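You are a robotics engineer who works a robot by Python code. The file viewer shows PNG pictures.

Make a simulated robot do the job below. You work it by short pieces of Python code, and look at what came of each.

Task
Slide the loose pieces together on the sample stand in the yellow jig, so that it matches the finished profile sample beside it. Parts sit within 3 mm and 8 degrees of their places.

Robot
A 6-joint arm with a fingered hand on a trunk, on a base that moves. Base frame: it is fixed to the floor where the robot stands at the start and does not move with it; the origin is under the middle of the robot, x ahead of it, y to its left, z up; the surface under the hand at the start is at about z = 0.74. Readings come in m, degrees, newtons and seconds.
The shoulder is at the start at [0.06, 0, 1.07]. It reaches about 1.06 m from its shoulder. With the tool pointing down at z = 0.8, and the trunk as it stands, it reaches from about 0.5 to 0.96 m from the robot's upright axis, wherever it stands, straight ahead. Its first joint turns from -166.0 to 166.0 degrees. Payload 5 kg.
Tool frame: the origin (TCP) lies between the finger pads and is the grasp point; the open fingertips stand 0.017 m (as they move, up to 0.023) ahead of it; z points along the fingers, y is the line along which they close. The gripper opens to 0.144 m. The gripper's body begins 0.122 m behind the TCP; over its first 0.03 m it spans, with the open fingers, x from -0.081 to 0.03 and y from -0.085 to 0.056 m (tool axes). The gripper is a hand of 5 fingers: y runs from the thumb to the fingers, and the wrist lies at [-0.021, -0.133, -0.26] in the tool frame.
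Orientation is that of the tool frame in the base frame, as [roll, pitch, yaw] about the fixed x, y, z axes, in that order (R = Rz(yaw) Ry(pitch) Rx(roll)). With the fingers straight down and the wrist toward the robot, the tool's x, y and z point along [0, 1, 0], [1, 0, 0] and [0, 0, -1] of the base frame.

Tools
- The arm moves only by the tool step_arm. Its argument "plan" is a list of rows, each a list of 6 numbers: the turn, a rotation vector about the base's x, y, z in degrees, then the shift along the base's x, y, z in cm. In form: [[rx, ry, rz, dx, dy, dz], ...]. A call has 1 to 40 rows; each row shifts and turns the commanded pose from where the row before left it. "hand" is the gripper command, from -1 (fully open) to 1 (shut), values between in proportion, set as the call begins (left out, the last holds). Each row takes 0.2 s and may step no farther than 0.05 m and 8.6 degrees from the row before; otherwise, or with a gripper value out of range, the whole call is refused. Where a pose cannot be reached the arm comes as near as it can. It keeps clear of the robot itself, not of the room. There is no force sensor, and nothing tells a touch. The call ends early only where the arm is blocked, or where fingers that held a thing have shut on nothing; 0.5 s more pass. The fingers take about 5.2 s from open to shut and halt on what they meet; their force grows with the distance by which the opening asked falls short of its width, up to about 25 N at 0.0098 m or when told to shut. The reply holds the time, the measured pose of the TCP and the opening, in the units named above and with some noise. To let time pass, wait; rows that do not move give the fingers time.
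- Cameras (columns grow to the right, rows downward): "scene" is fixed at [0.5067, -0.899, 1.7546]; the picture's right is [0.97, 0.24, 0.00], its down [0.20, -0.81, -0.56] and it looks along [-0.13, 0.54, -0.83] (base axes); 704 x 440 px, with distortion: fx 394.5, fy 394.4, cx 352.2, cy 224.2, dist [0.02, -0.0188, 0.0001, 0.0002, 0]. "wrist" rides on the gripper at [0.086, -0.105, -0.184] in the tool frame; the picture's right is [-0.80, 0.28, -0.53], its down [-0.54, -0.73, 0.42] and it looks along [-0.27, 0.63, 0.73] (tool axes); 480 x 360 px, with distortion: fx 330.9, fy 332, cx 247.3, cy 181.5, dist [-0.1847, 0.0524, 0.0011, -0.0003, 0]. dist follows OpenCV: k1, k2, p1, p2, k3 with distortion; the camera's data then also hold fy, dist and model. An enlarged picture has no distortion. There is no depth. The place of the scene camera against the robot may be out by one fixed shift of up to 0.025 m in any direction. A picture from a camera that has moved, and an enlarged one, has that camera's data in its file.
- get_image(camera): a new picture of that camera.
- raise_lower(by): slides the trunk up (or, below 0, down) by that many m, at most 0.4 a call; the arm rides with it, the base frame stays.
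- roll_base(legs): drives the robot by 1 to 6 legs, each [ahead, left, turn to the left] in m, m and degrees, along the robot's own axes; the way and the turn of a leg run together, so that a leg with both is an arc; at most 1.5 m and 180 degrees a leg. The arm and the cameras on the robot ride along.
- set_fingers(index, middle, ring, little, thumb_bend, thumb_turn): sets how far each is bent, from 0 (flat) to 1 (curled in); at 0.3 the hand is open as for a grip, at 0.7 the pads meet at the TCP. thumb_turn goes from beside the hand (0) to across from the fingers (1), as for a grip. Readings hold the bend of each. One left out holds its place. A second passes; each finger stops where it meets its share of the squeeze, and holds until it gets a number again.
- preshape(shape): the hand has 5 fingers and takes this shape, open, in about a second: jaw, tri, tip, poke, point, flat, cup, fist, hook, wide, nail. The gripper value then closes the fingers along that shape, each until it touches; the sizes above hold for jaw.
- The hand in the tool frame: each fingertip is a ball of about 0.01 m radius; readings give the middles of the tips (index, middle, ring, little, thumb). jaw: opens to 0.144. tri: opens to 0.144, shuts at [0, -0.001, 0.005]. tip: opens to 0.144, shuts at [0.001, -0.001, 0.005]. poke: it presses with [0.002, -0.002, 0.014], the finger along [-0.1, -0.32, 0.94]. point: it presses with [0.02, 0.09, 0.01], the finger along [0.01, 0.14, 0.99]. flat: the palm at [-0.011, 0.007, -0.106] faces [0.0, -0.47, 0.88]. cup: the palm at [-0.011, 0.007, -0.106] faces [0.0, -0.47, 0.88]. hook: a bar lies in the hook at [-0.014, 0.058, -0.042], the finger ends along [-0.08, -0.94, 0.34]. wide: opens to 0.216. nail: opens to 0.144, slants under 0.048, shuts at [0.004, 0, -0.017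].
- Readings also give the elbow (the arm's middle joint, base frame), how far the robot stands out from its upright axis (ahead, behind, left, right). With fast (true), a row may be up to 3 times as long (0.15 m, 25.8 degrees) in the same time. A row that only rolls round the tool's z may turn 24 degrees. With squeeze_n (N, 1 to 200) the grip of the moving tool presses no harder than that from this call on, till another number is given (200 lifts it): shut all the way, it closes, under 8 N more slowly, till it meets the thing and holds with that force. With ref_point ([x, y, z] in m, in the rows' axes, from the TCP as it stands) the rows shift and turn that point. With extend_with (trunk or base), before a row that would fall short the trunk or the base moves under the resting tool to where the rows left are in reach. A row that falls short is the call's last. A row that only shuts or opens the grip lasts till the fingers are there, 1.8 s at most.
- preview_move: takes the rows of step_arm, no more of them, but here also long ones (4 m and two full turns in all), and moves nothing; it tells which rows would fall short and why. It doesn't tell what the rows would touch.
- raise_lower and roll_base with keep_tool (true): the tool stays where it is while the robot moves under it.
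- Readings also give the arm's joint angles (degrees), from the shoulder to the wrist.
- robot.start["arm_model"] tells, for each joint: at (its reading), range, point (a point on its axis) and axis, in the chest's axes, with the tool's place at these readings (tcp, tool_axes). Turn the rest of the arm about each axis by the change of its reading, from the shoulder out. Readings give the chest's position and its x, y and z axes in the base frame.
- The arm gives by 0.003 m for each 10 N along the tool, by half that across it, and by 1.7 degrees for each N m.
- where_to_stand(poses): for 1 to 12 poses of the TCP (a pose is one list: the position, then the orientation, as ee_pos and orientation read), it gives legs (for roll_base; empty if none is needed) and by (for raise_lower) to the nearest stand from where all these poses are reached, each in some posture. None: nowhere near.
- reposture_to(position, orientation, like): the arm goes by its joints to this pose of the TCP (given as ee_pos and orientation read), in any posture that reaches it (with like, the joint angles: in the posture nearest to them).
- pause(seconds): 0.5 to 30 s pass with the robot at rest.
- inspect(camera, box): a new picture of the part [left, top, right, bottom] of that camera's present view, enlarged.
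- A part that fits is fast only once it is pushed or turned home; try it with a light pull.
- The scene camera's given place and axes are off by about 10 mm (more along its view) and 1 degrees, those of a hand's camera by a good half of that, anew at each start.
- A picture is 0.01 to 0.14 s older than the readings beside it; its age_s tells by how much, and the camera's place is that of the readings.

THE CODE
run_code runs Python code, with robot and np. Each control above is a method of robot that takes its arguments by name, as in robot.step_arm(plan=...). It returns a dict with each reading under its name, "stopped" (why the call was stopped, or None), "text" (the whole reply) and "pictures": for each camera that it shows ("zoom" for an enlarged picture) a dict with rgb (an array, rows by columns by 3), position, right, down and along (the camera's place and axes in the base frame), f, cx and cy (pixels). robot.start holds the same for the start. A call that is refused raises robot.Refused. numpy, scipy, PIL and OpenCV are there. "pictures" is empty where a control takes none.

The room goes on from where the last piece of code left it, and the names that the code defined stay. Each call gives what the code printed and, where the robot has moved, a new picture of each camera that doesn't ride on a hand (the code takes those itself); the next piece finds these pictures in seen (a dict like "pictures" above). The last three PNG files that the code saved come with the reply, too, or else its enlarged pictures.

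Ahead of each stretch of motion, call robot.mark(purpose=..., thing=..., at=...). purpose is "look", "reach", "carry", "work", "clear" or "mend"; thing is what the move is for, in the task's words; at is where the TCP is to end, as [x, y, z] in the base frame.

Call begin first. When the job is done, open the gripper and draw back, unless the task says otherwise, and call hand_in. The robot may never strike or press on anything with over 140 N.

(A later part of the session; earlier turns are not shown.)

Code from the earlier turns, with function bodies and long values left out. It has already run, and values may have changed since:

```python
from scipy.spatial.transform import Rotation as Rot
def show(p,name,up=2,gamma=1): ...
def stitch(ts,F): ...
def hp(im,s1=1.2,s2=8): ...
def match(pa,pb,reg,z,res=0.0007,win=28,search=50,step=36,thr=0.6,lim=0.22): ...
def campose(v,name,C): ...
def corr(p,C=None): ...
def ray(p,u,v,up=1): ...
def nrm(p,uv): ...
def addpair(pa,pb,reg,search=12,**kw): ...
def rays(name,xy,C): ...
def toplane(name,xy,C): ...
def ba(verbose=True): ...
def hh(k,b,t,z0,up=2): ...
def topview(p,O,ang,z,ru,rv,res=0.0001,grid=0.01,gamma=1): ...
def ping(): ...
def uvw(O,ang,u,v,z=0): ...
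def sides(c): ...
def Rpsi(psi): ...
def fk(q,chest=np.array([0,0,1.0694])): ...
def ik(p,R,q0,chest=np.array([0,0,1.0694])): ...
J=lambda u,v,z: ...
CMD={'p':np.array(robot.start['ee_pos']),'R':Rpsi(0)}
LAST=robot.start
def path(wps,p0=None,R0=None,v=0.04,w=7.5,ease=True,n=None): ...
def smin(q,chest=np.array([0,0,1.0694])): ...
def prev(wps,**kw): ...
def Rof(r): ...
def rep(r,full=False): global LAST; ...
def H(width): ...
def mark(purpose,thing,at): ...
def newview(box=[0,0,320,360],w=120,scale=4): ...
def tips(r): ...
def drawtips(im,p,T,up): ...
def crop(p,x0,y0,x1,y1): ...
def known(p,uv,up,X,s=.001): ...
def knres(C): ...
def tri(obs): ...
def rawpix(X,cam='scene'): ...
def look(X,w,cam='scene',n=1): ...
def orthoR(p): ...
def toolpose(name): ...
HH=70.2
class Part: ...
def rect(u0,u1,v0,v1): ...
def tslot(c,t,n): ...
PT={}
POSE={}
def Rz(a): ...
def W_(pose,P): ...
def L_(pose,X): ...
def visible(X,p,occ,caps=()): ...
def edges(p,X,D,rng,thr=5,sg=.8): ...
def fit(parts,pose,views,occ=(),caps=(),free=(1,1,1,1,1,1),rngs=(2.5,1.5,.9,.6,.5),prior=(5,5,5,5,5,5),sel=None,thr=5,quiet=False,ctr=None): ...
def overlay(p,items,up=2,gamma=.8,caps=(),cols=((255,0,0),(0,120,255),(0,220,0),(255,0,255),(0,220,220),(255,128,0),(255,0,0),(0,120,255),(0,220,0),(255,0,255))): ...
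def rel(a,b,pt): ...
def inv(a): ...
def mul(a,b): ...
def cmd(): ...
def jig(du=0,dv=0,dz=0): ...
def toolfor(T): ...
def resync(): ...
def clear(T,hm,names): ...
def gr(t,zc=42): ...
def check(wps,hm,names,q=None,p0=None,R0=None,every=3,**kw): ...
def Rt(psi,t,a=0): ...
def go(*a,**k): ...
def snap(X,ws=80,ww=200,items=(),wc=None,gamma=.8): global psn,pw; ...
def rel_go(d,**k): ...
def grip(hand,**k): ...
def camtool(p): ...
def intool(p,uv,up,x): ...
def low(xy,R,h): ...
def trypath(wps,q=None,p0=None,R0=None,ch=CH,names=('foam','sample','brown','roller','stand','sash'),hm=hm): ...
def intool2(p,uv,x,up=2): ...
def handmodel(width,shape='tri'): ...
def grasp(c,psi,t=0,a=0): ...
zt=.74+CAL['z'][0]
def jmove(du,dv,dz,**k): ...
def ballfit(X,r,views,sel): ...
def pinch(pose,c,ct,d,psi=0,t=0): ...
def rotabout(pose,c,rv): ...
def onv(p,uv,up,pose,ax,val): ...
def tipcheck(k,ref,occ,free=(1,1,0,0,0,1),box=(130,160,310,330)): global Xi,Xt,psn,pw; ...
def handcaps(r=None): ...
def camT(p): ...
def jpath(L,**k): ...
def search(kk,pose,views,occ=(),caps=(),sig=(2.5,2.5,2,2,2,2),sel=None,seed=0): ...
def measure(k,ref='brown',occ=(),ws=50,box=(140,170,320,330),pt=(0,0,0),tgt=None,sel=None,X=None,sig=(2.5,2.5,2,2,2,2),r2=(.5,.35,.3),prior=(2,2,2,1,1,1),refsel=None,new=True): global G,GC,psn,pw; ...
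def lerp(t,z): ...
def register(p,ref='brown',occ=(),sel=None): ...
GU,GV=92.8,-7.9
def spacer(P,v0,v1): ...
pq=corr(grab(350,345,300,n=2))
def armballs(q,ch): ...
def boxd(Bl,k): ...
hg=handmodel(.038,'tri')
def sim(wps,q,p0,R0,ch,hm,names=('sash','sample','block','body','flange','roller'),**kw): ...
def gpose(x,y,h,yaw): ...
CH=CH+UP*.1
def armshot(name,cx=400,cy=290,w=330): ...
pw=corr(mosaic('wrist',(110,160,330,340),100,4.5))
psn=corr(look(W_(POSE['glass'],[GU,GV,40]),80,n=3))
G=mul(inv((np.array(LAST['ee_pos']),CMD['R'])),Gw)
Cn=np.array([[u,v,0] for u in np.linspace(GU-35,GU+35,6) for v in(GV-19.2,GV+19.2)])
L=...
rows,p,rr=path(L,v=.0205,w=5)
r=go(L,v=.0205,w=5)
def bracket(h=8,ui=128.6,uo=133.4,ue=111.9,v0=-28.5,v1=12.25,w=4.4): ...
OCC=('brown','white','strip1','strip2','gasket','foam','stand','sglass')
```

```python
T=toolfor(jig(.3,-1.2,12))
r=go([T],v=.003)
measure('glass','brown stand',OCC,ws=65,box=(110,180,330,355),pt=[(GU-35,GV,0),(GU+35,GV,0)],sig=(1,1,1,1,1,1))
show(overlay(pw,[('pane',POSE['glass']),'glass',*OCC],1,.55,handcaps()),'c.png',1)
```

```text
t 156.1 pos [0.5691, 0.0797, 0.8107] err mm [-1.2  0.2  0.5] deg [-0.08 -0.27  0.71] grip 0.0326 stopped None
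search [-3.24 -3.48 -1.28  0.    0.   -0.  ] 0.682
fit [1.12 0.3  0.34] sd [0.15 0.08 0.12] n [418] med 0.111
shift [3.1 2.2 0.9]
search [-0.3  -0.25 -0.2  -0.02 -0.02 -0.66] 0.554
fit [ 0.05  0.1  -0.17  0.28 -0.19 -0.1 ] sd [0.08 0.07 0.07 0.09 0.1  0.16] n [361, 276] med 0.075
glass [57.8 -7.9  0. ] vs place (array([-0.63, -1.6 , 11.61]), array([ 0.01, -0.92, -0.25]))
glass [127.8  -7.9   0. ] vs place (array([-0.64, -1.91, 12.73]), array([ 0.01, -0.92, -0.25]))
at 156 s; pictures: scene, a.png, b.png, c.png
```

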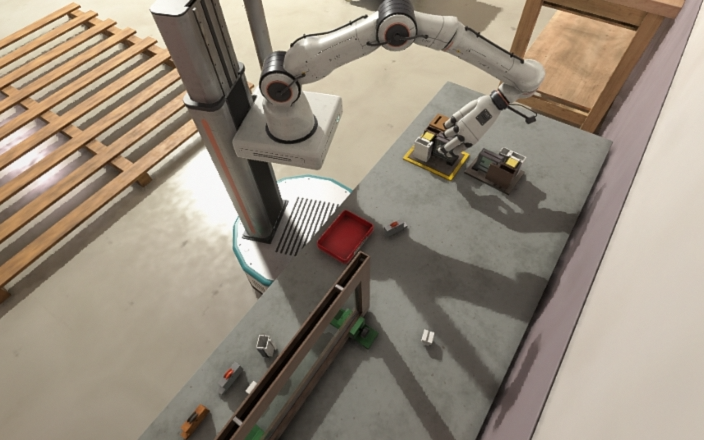

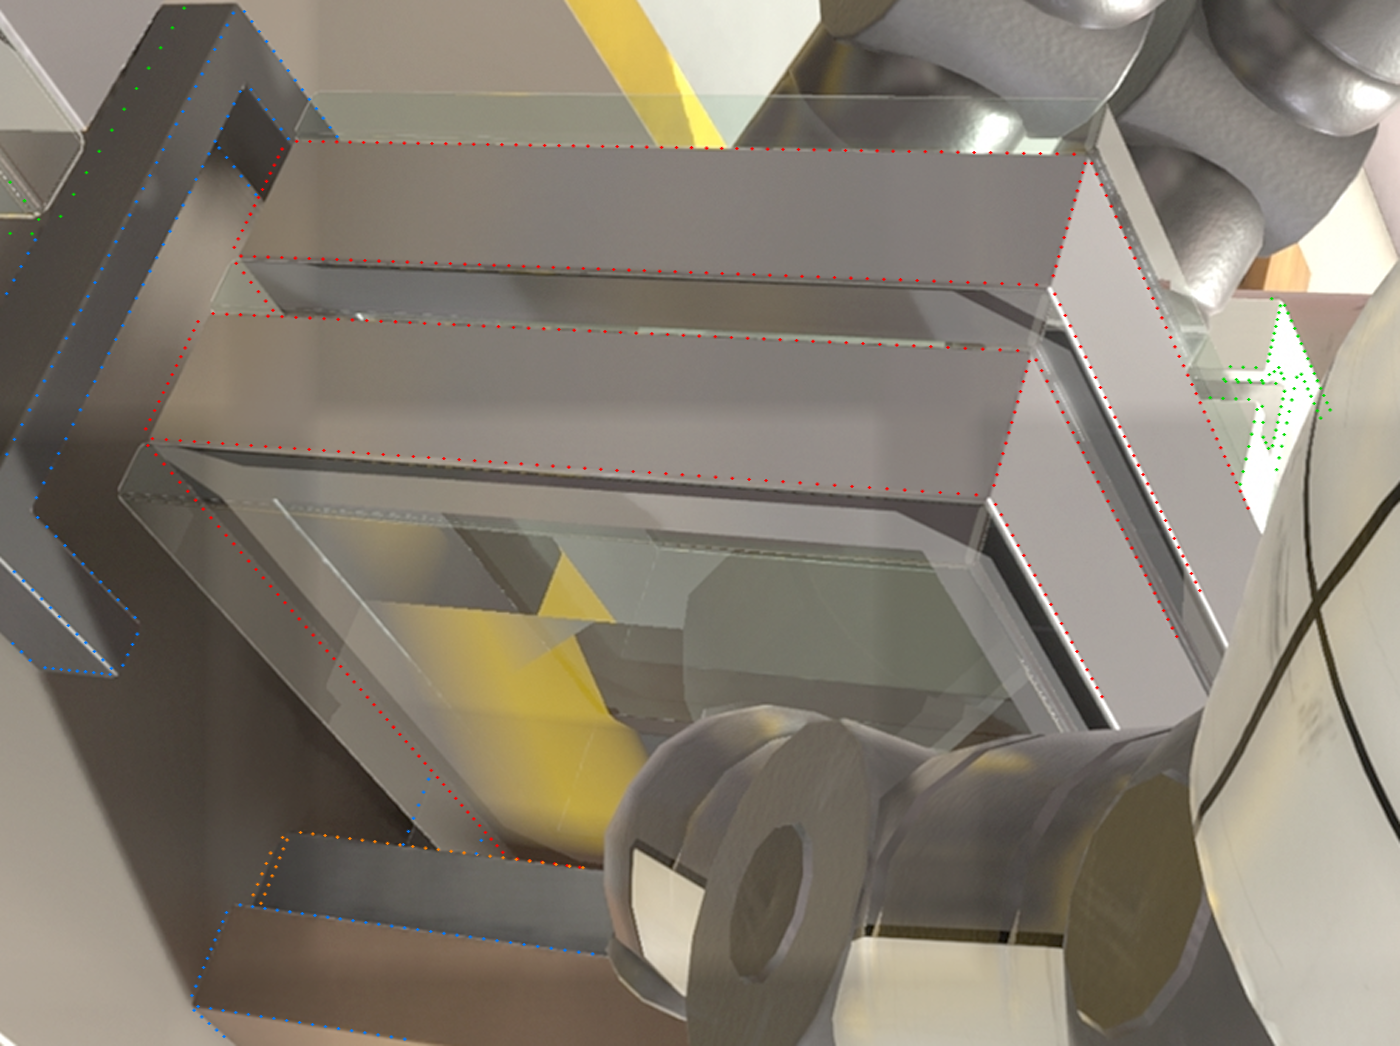

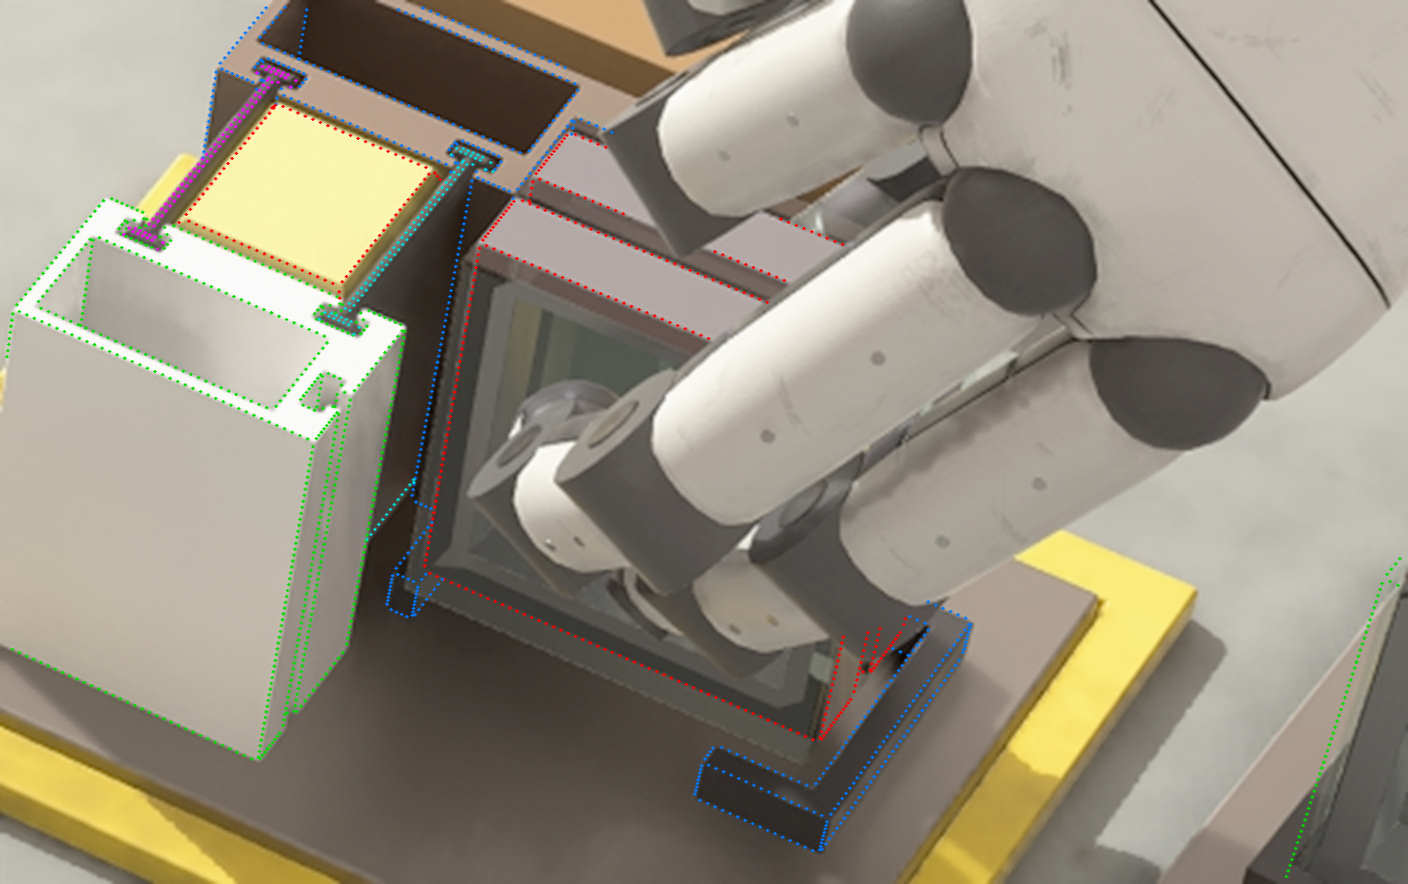

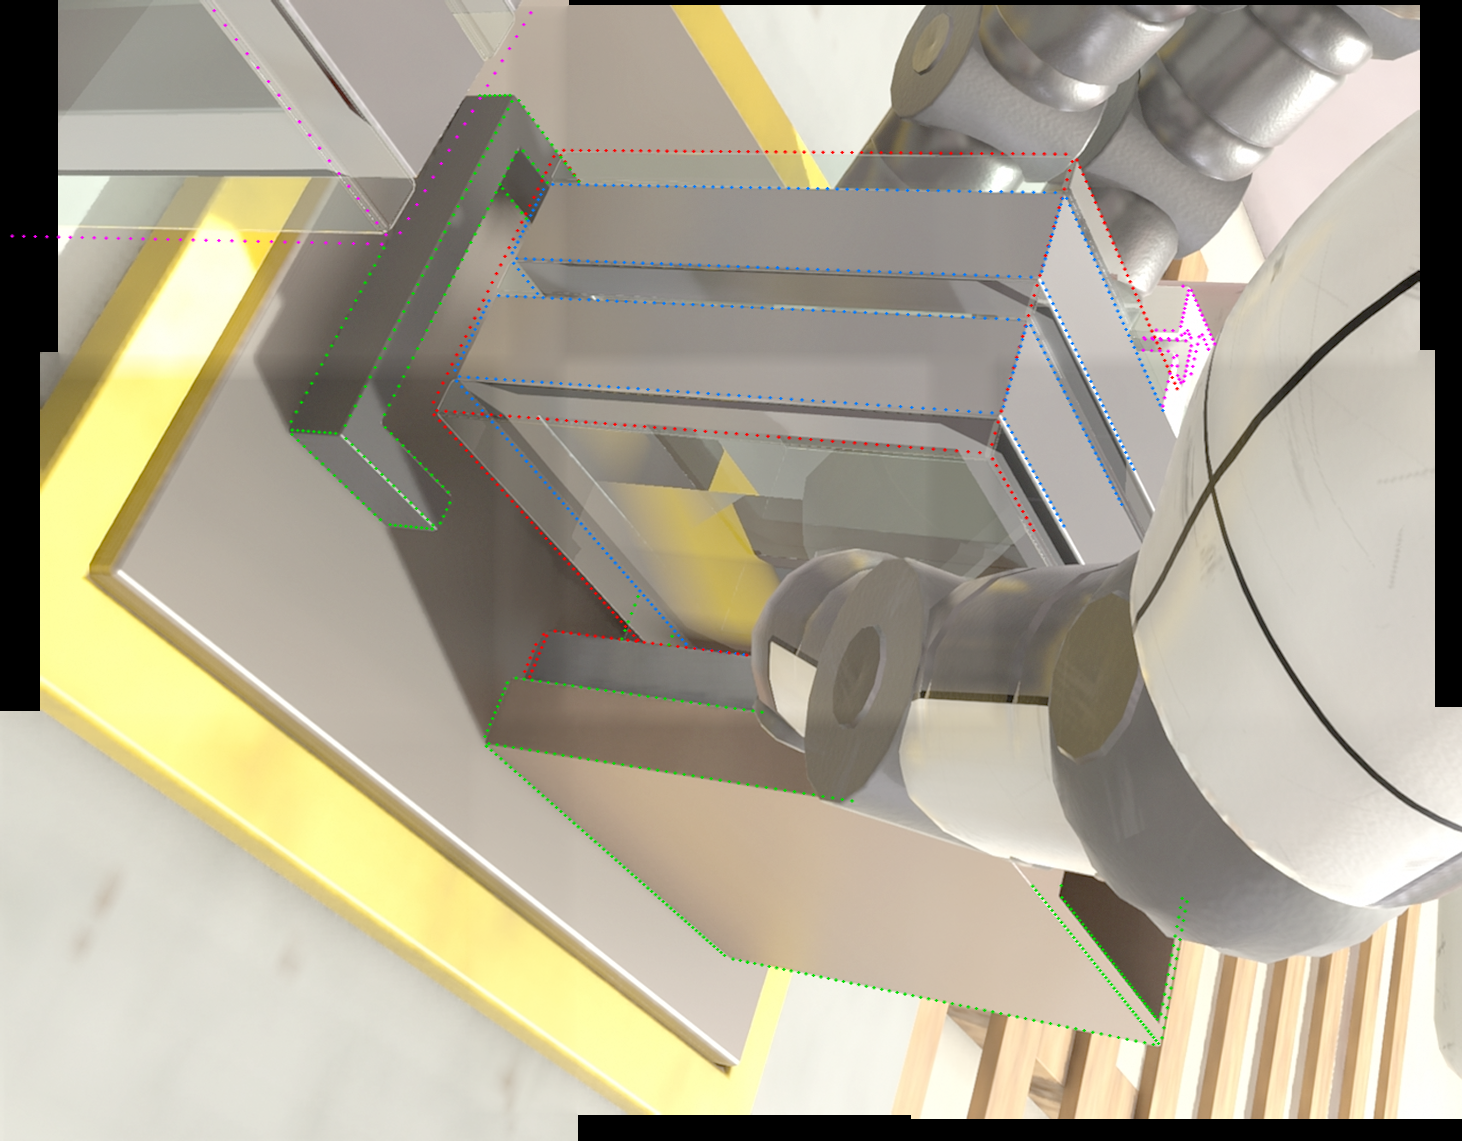

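```python
register3=register
def register6(p,ref='brown',occ=(),sel=None):
    q=dict(p); k=ref.split()[0]; caps=handcaps()
    PT['_ref']=Part(); PT['_ref'].E=sum([PT[a].E for a in ref.split()],[]); PT['_ref'].ins=sum([PT[a].ins for a in ref.split()],[])
    B=search('_ref',POSE[k],[p],occ,caps,(1.8,1.8,1.2,.4,.4,.4),sel)
    B=fit('_ref',B,[p],occ,caps,prior=(1.5,1.5,1.5,.7,.7,.7),sel=sel,rngs=(.8,.6,.4),thr=3)
    D=mul(POSE[k],inv(B)); q['position']=D[1]@p['position']+D[0]
    for a in('right','down','along'): q[a]=D[1]@p[a]
    e=np.array(LAST['ee_pos']); q['shift']=D[1]@e+D[0]-e; print('shift',(q['shift']*1e3).round(1),np.degrees(Rot.from_matrix(D[1]).as_rotvec()).round(2)); return q
register=register6
PT['pane']=Part().cbox(GU-34.7,GU+34.7,GV-19.15,GV+19.15,0.2,HH-.1); PT['pane'].ins=[lambda P:np.zeros(P.shape[:-1],bool)]
PT['glass']=Part().cbox(GU-34.35,GU+34.35,GV-14.3,GV-2.7,.55,HH-.45).cbox(GU-34.35,GU+34.35,GV+2.7,GV+14.3,.55,HH-.45)
def mg():
    measure('glass','brown stand',OCC,ws=65,box=(110,180,330,355),pt=[(GU-35,GV,0),(GU+35,GV,0)],sig=(1,1,1,1,1,1))
    show(overlay(pw,[('pane',POSE['glass']),'glass',*OCC],1,.55,handcaps()),'c.png',1)
mg()
for v in(pw,psn):
    T=fit('glass',POSE['glass'],[v],OCC,handcaps(),rngs=(.7,.5,.35),thr=3,prior=(1,1,1,2,2,2)); print(rel(T,jig(),np.array([GU,GV,0])))
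T=fit('brown stand',jig(),[psn],('glass','white','foam','strip2','strip1'),handcaps(),free=(1,1,0,0,0,1),rngs=(.7,.5,.35))
```

```text
search [-2.15 -3.17 -1.   -0.31  0.2   0.13] 0.656
fit [ 0.06  0.06  0.16 -0.04  0.05 -0.02] sd [0.23 0.08 0.16 0.06 0.11 0.06] n [446] med 0.052
shift [2.8 1.9 0.9] [ 0.24 -0.36 -0.11]
search [ 0.2   0.18  0.58 -0.52  0.19  0.43] 0.582
fit [-0.53 -0.19 -0.23  0.02  0.13 -0.46] sd [0.06 0.05 0.05 0.07 0.09 0.12] n [427, 266] med 0.07
glass [57.8 -7.9  0. ] vs place (array([-1.17, -1.88, 11.96]), array([-0.14, -0.85, -0.4 ]))
glass [127.8  -7.9   0. ] vs place (array([-1.18, -2.37, 13.  ]), array([-0.14, -0.85, -0.4 ]))
fit [ 0.16 -0.03  0.04  0.02 -0.13  0.46] sd [0.27 0.24 0.23 0.12 0.15 0.19] n [417] med 0.071
(array([-0.94, -2.14, 12.52]), array([-0.13, -0.97,  0.05]))
fit [ 0.41 -1.13  1.17  0.13  0.17  0.  ] sd [0.6  1.6  1.66 0.16 0.24 0.26] n [244] med 0.041
(array([-0.9 , -3.17, 13.66]), array([-0.  , -0.67, -0.4 ]))
fit [ 0.16 -0.1   0.1 ] sd [0.06 0.05 0.07] n [448] med 0.087
at 156 s; pictures: a.png, b.png, c.png
```

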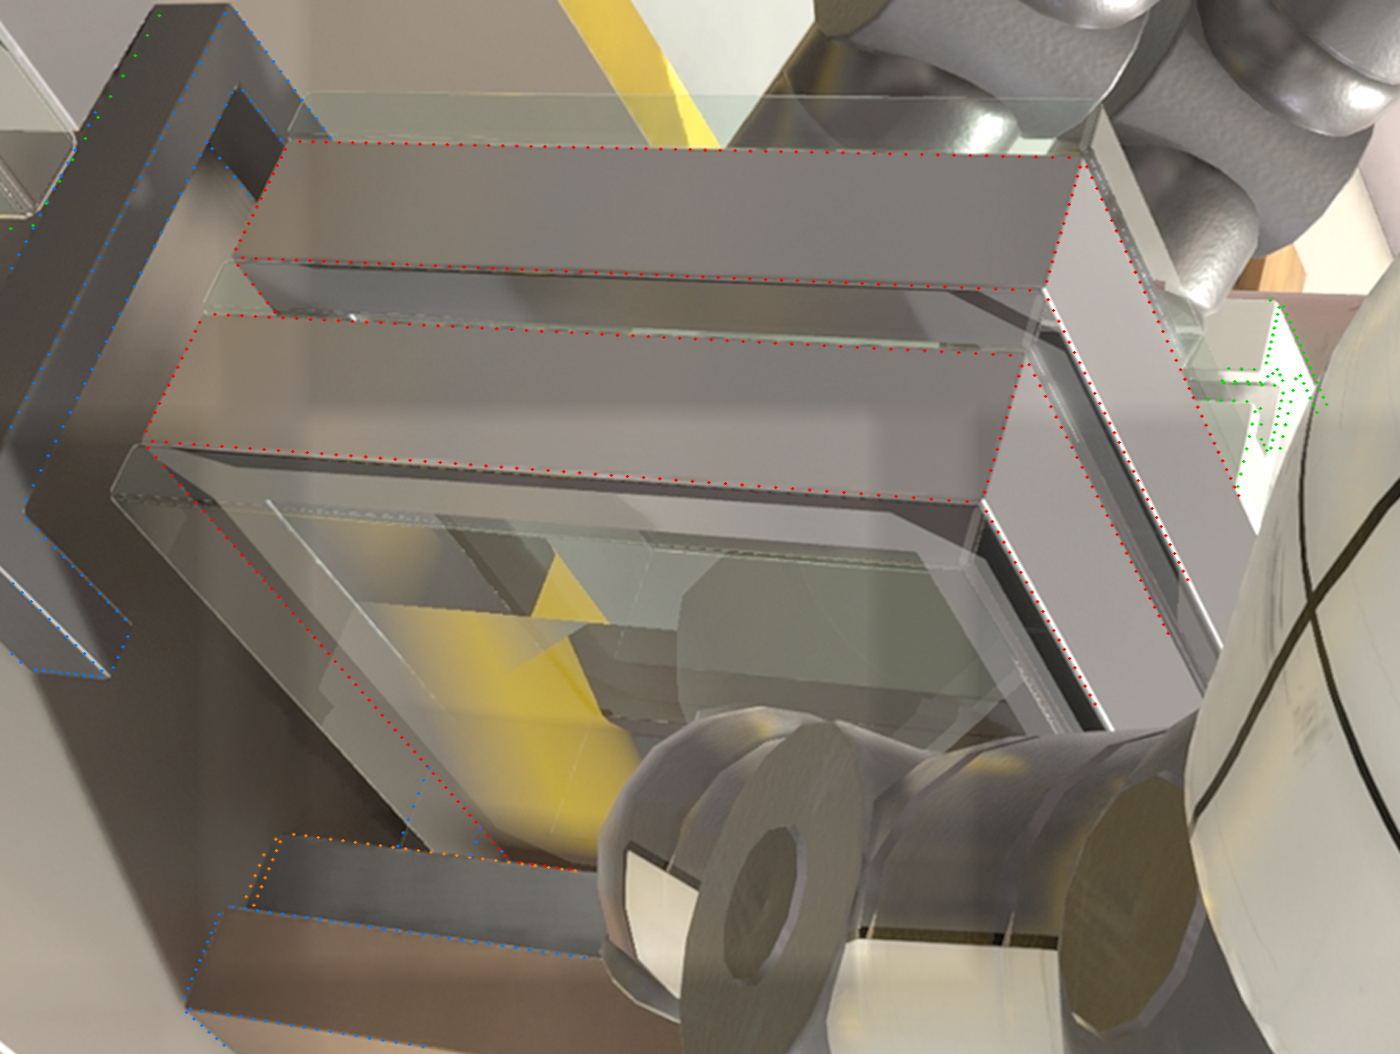

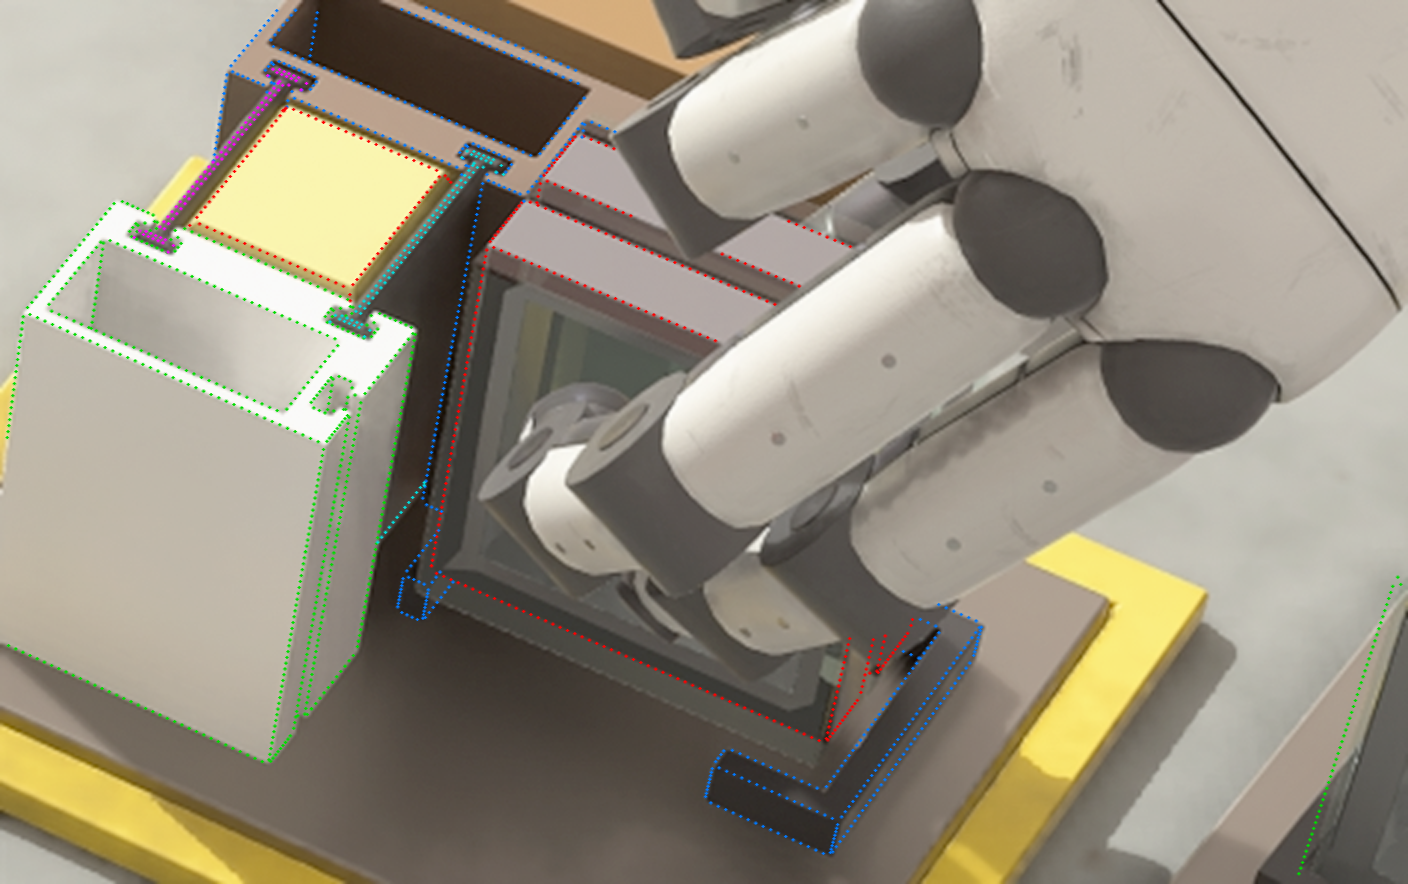

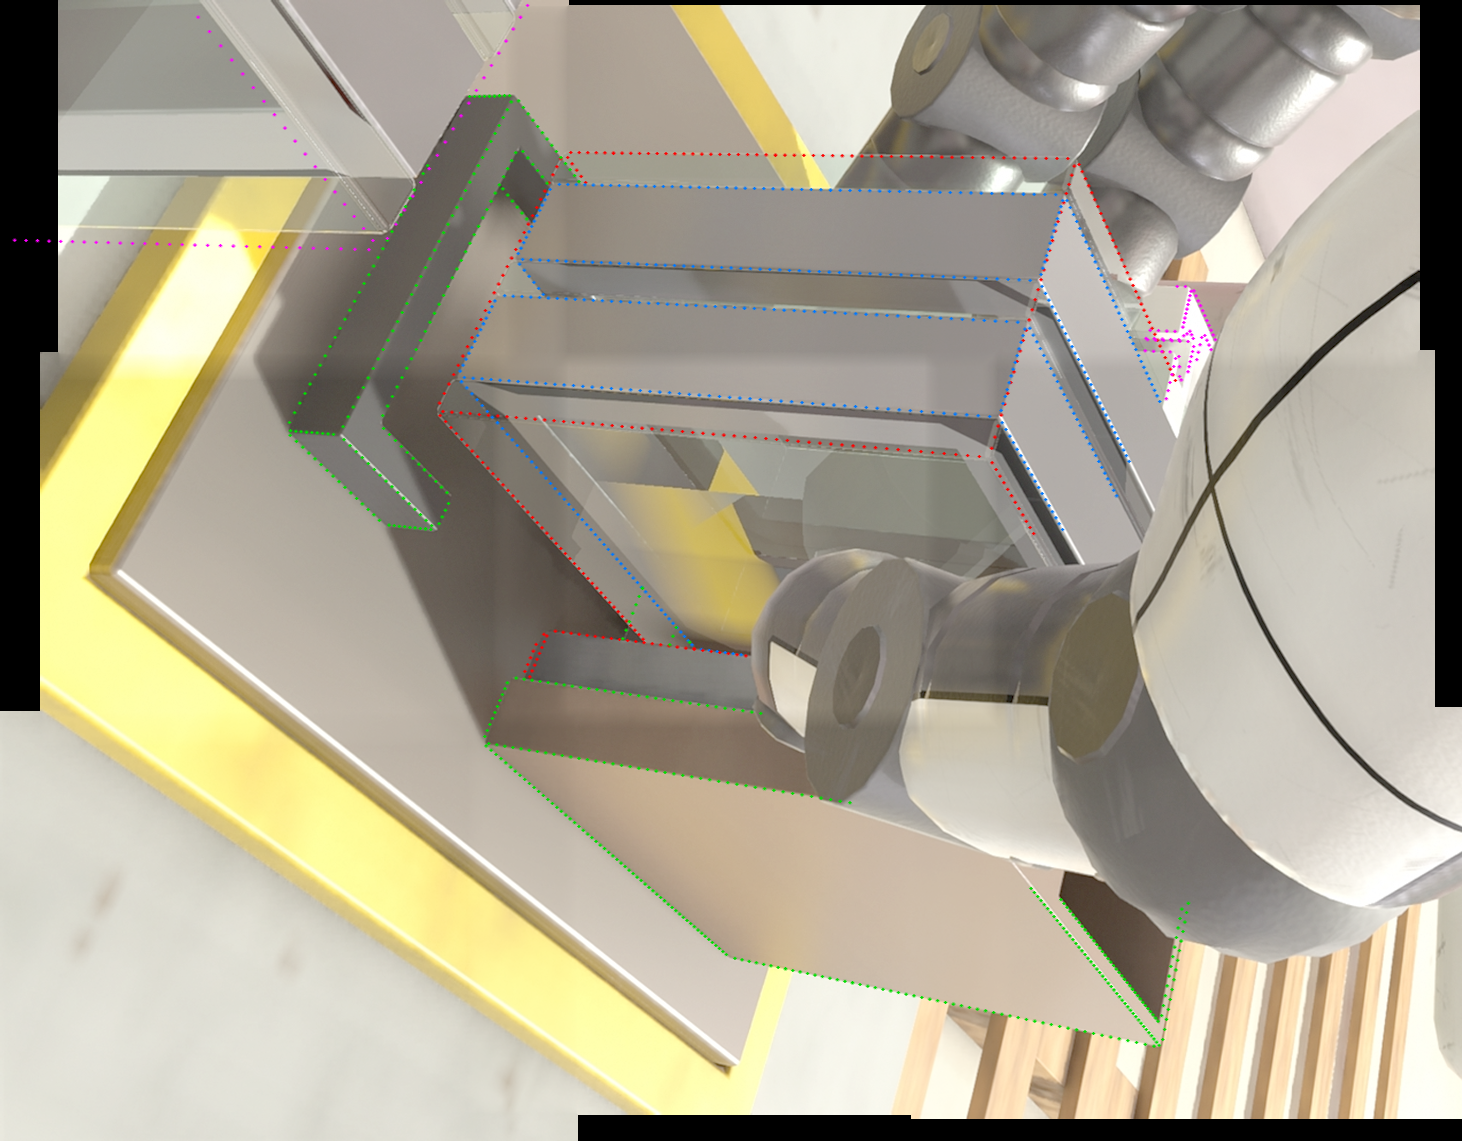

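```python
r=jpath([(1.0,2.0,-2.5)],v=.002)
mg()
```

```text
t 156.8 pos [0.5711, 0.0814, 0.8055] err mm [-0.9  0.4 -2.2] deg [-0.08 -0.27  0.51] grip 0.0326 stopped None
search [-1.46 -1.73 -0.   -0.29  0.28 -0.02] 0.643
fit [ 0.11  0.02  0.03 -0.01 -0.07  0.02] sd [0.23 0.08 0.13 0.06 0.1  0.06] n [434] med 0.049
shift [1.7 1.  0.1] [ 0.2 -0.3 -0. ]
search [ 0.17  0.02  0.07  0.03 -0.16  0.42] 0.583
fit [ 0.06 -0.07  0.02  0.04  0.05  0.21] sd [0.07 0.07 0.07 0.09 0.09 0.15] n [395, 252] med 0.092
glass [57.8 -7.9  0. ] vs place (array([1.51, 0.28, 9.04]), array([-0.16, -0.82,  0.21]))
glass [127.8  -7.9   0. ] vs place (array([ 1.5 ,  0.53, 10.03]), array([-0.16, -0.82,  0.21]))
at 157 s; pictures: scene, a.png, b.png, c.png
```

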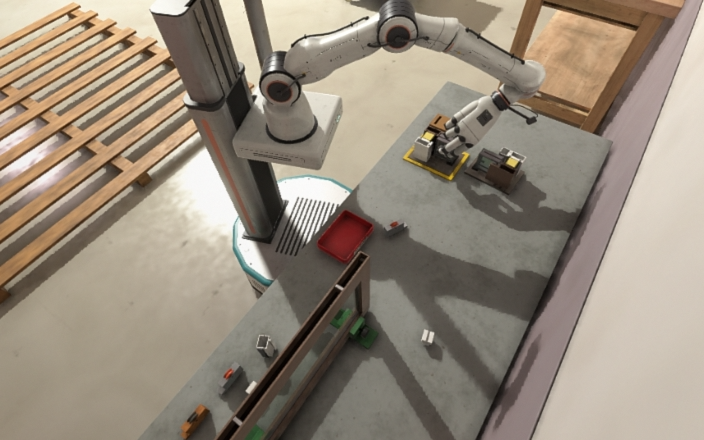

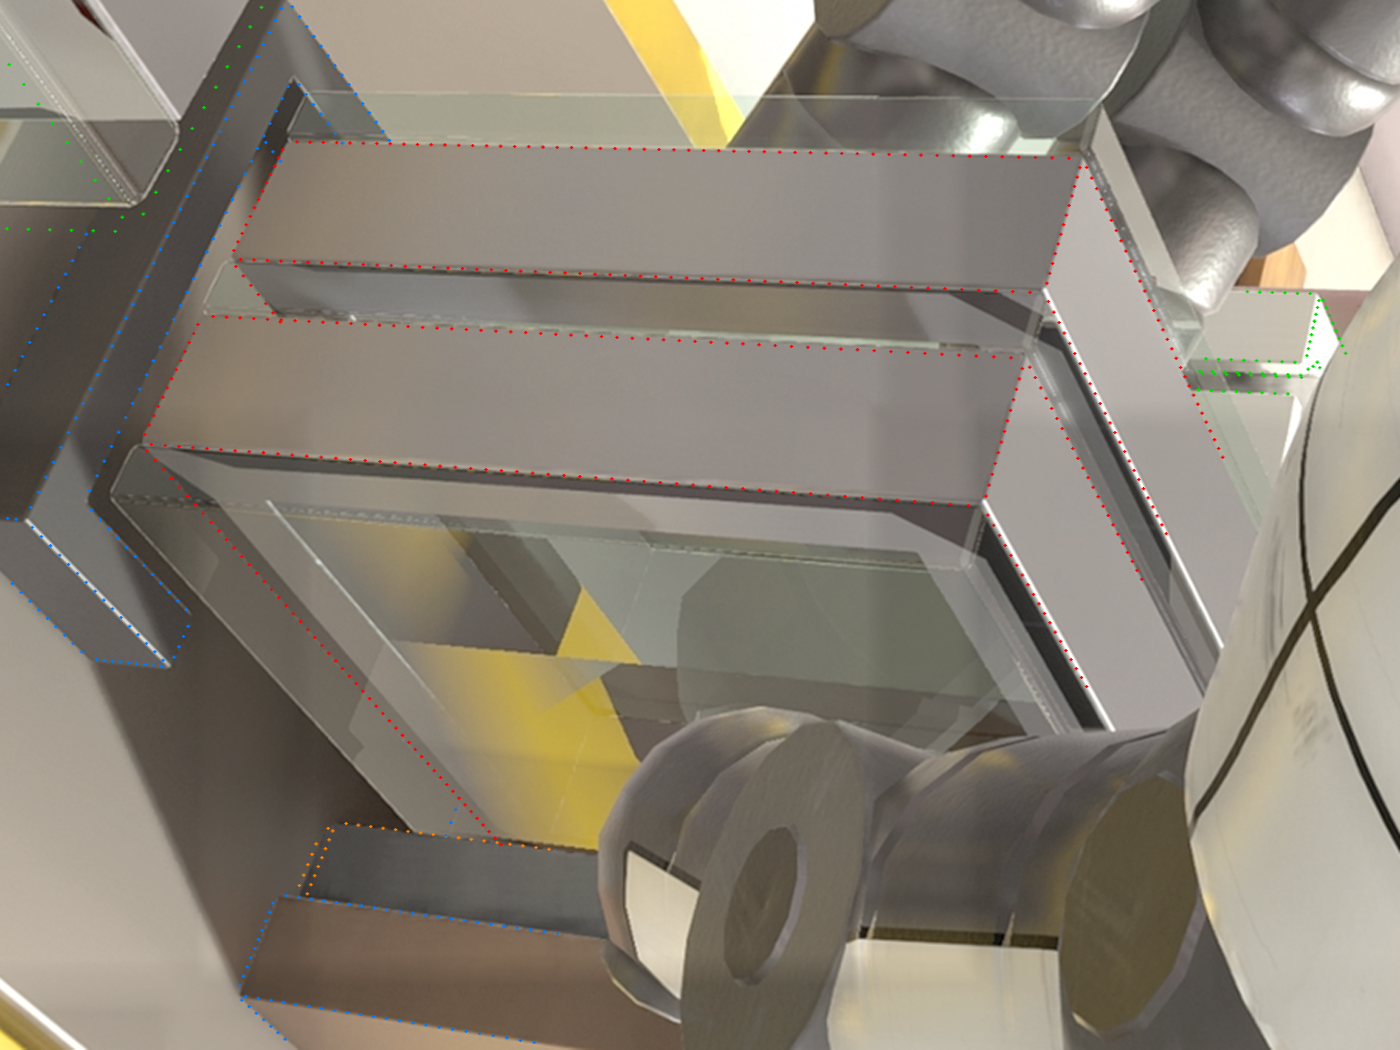

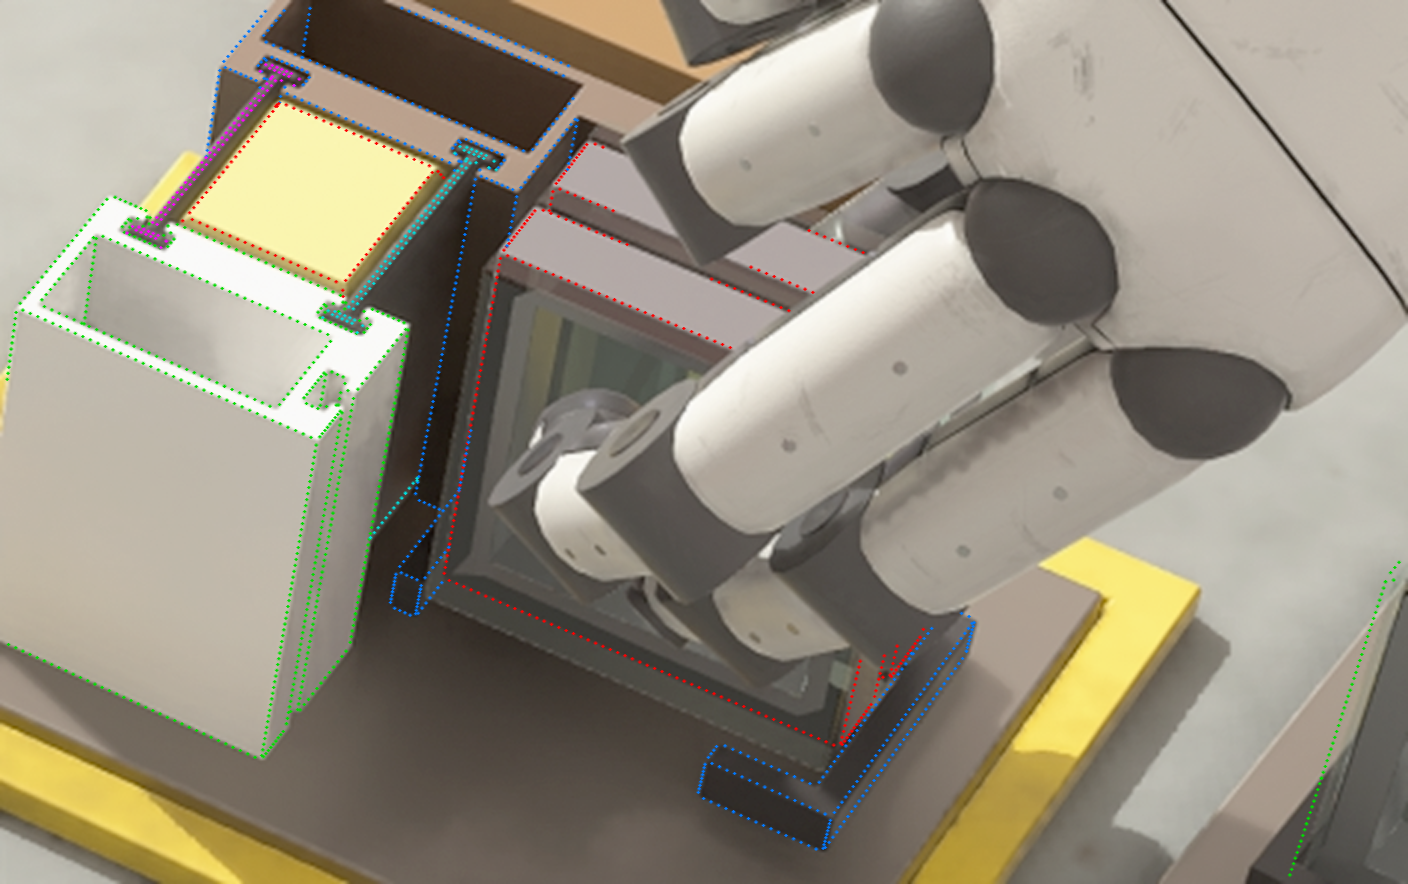

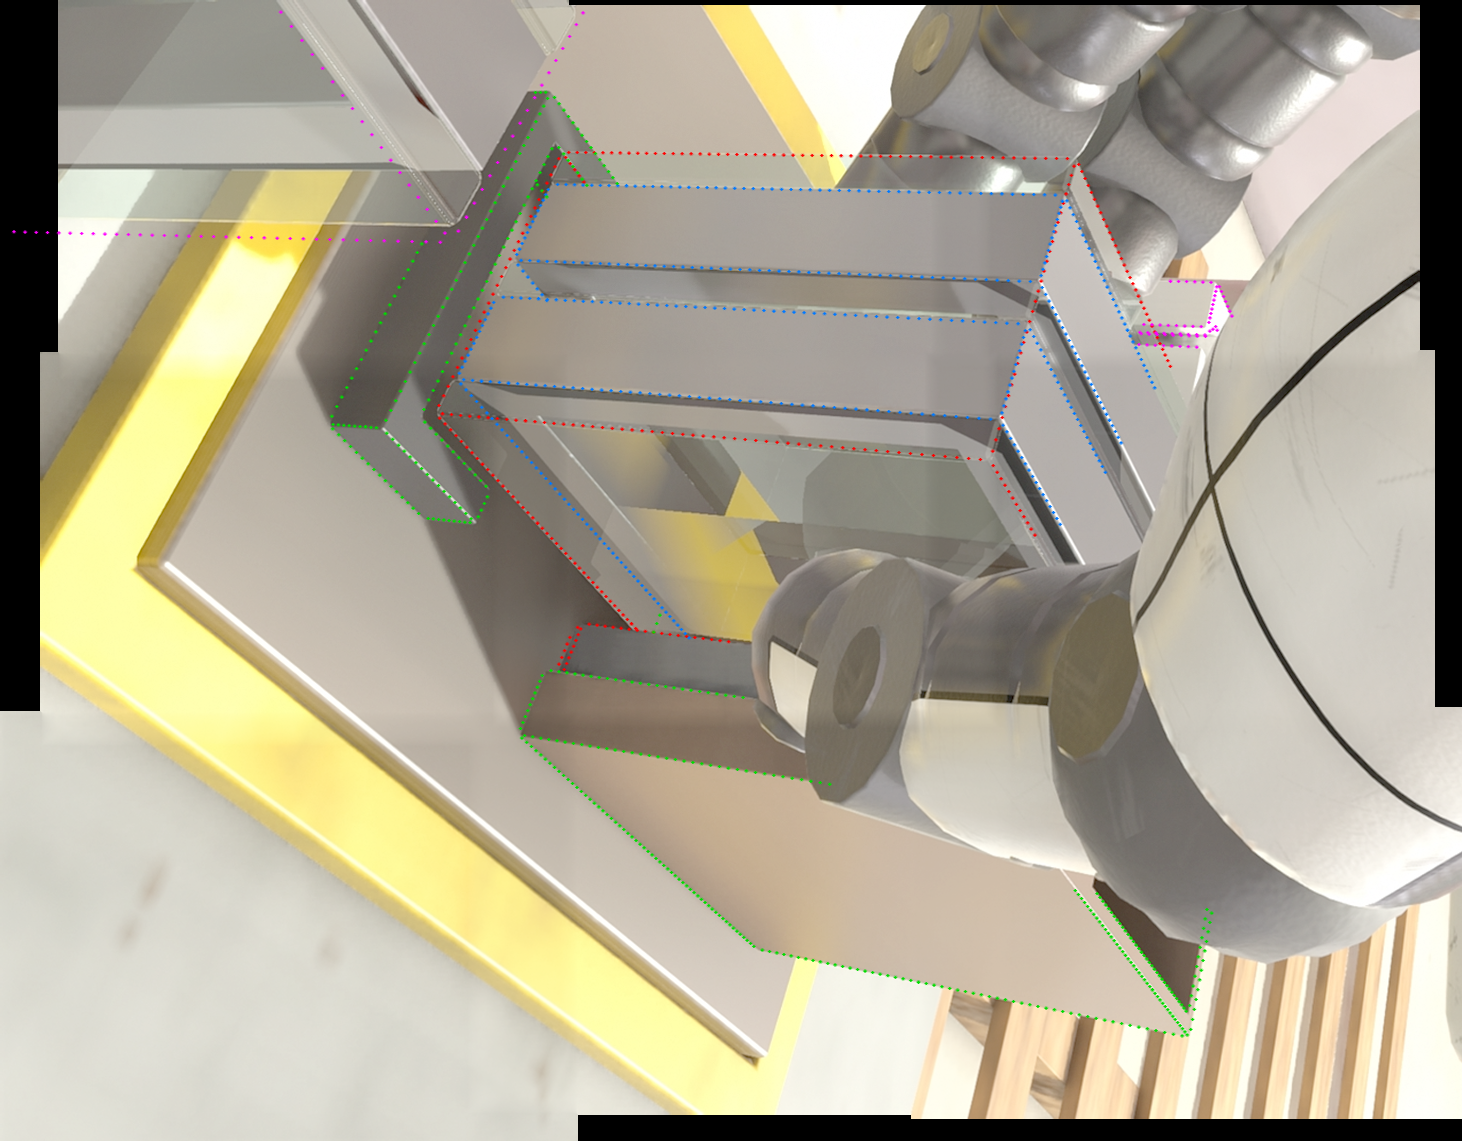

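```python
r=jpath([(-.9,-.1,-.8),(-.9,-.1,-1.9)],v=.0012)
mg()
```

```text
t 157.7 pos [0.5709, 0.0811, 0.8042] err mm [-0.2 -0.1 -1.6] deg [-0.08 -0.27  0.51] grip 0.0327 stopped None
search [-0.15 -1.4  -0.29 -0.36  0.29  0.13] 0.641
fit [-0.24 -0.06 -0.1   0.01 -0.   -0.05] sd [0.23 0.08 0.14 0.06 0.1  0.06] n [428] med 0.047
shift [0.6 1.1 0.5] [ 0.23 -0.39 -0.08]
search [ 0.    0.03 -0.02 -0.05 -0.04 -0.14] 0.569
fit [-0.02  0.01 -0.04  0.03 -0.06 -0.13] sd [0.07 0.06 0.06 0.09 0.09 0.16] n [403, 271] med 0.083
glass [57.8 -7.9  0. ] vs place (array([0.15, 0.04, 5.94]), array([-0.11, -0.98, -0.05]))
glass [127.8  -7.9   0. ] vs place (array([ 0.14, -0.03,  7.14]), array([-0.11, -0.98, -0.05]))
at 158 s; pictures: scene, a.png, b.png, c.png
```

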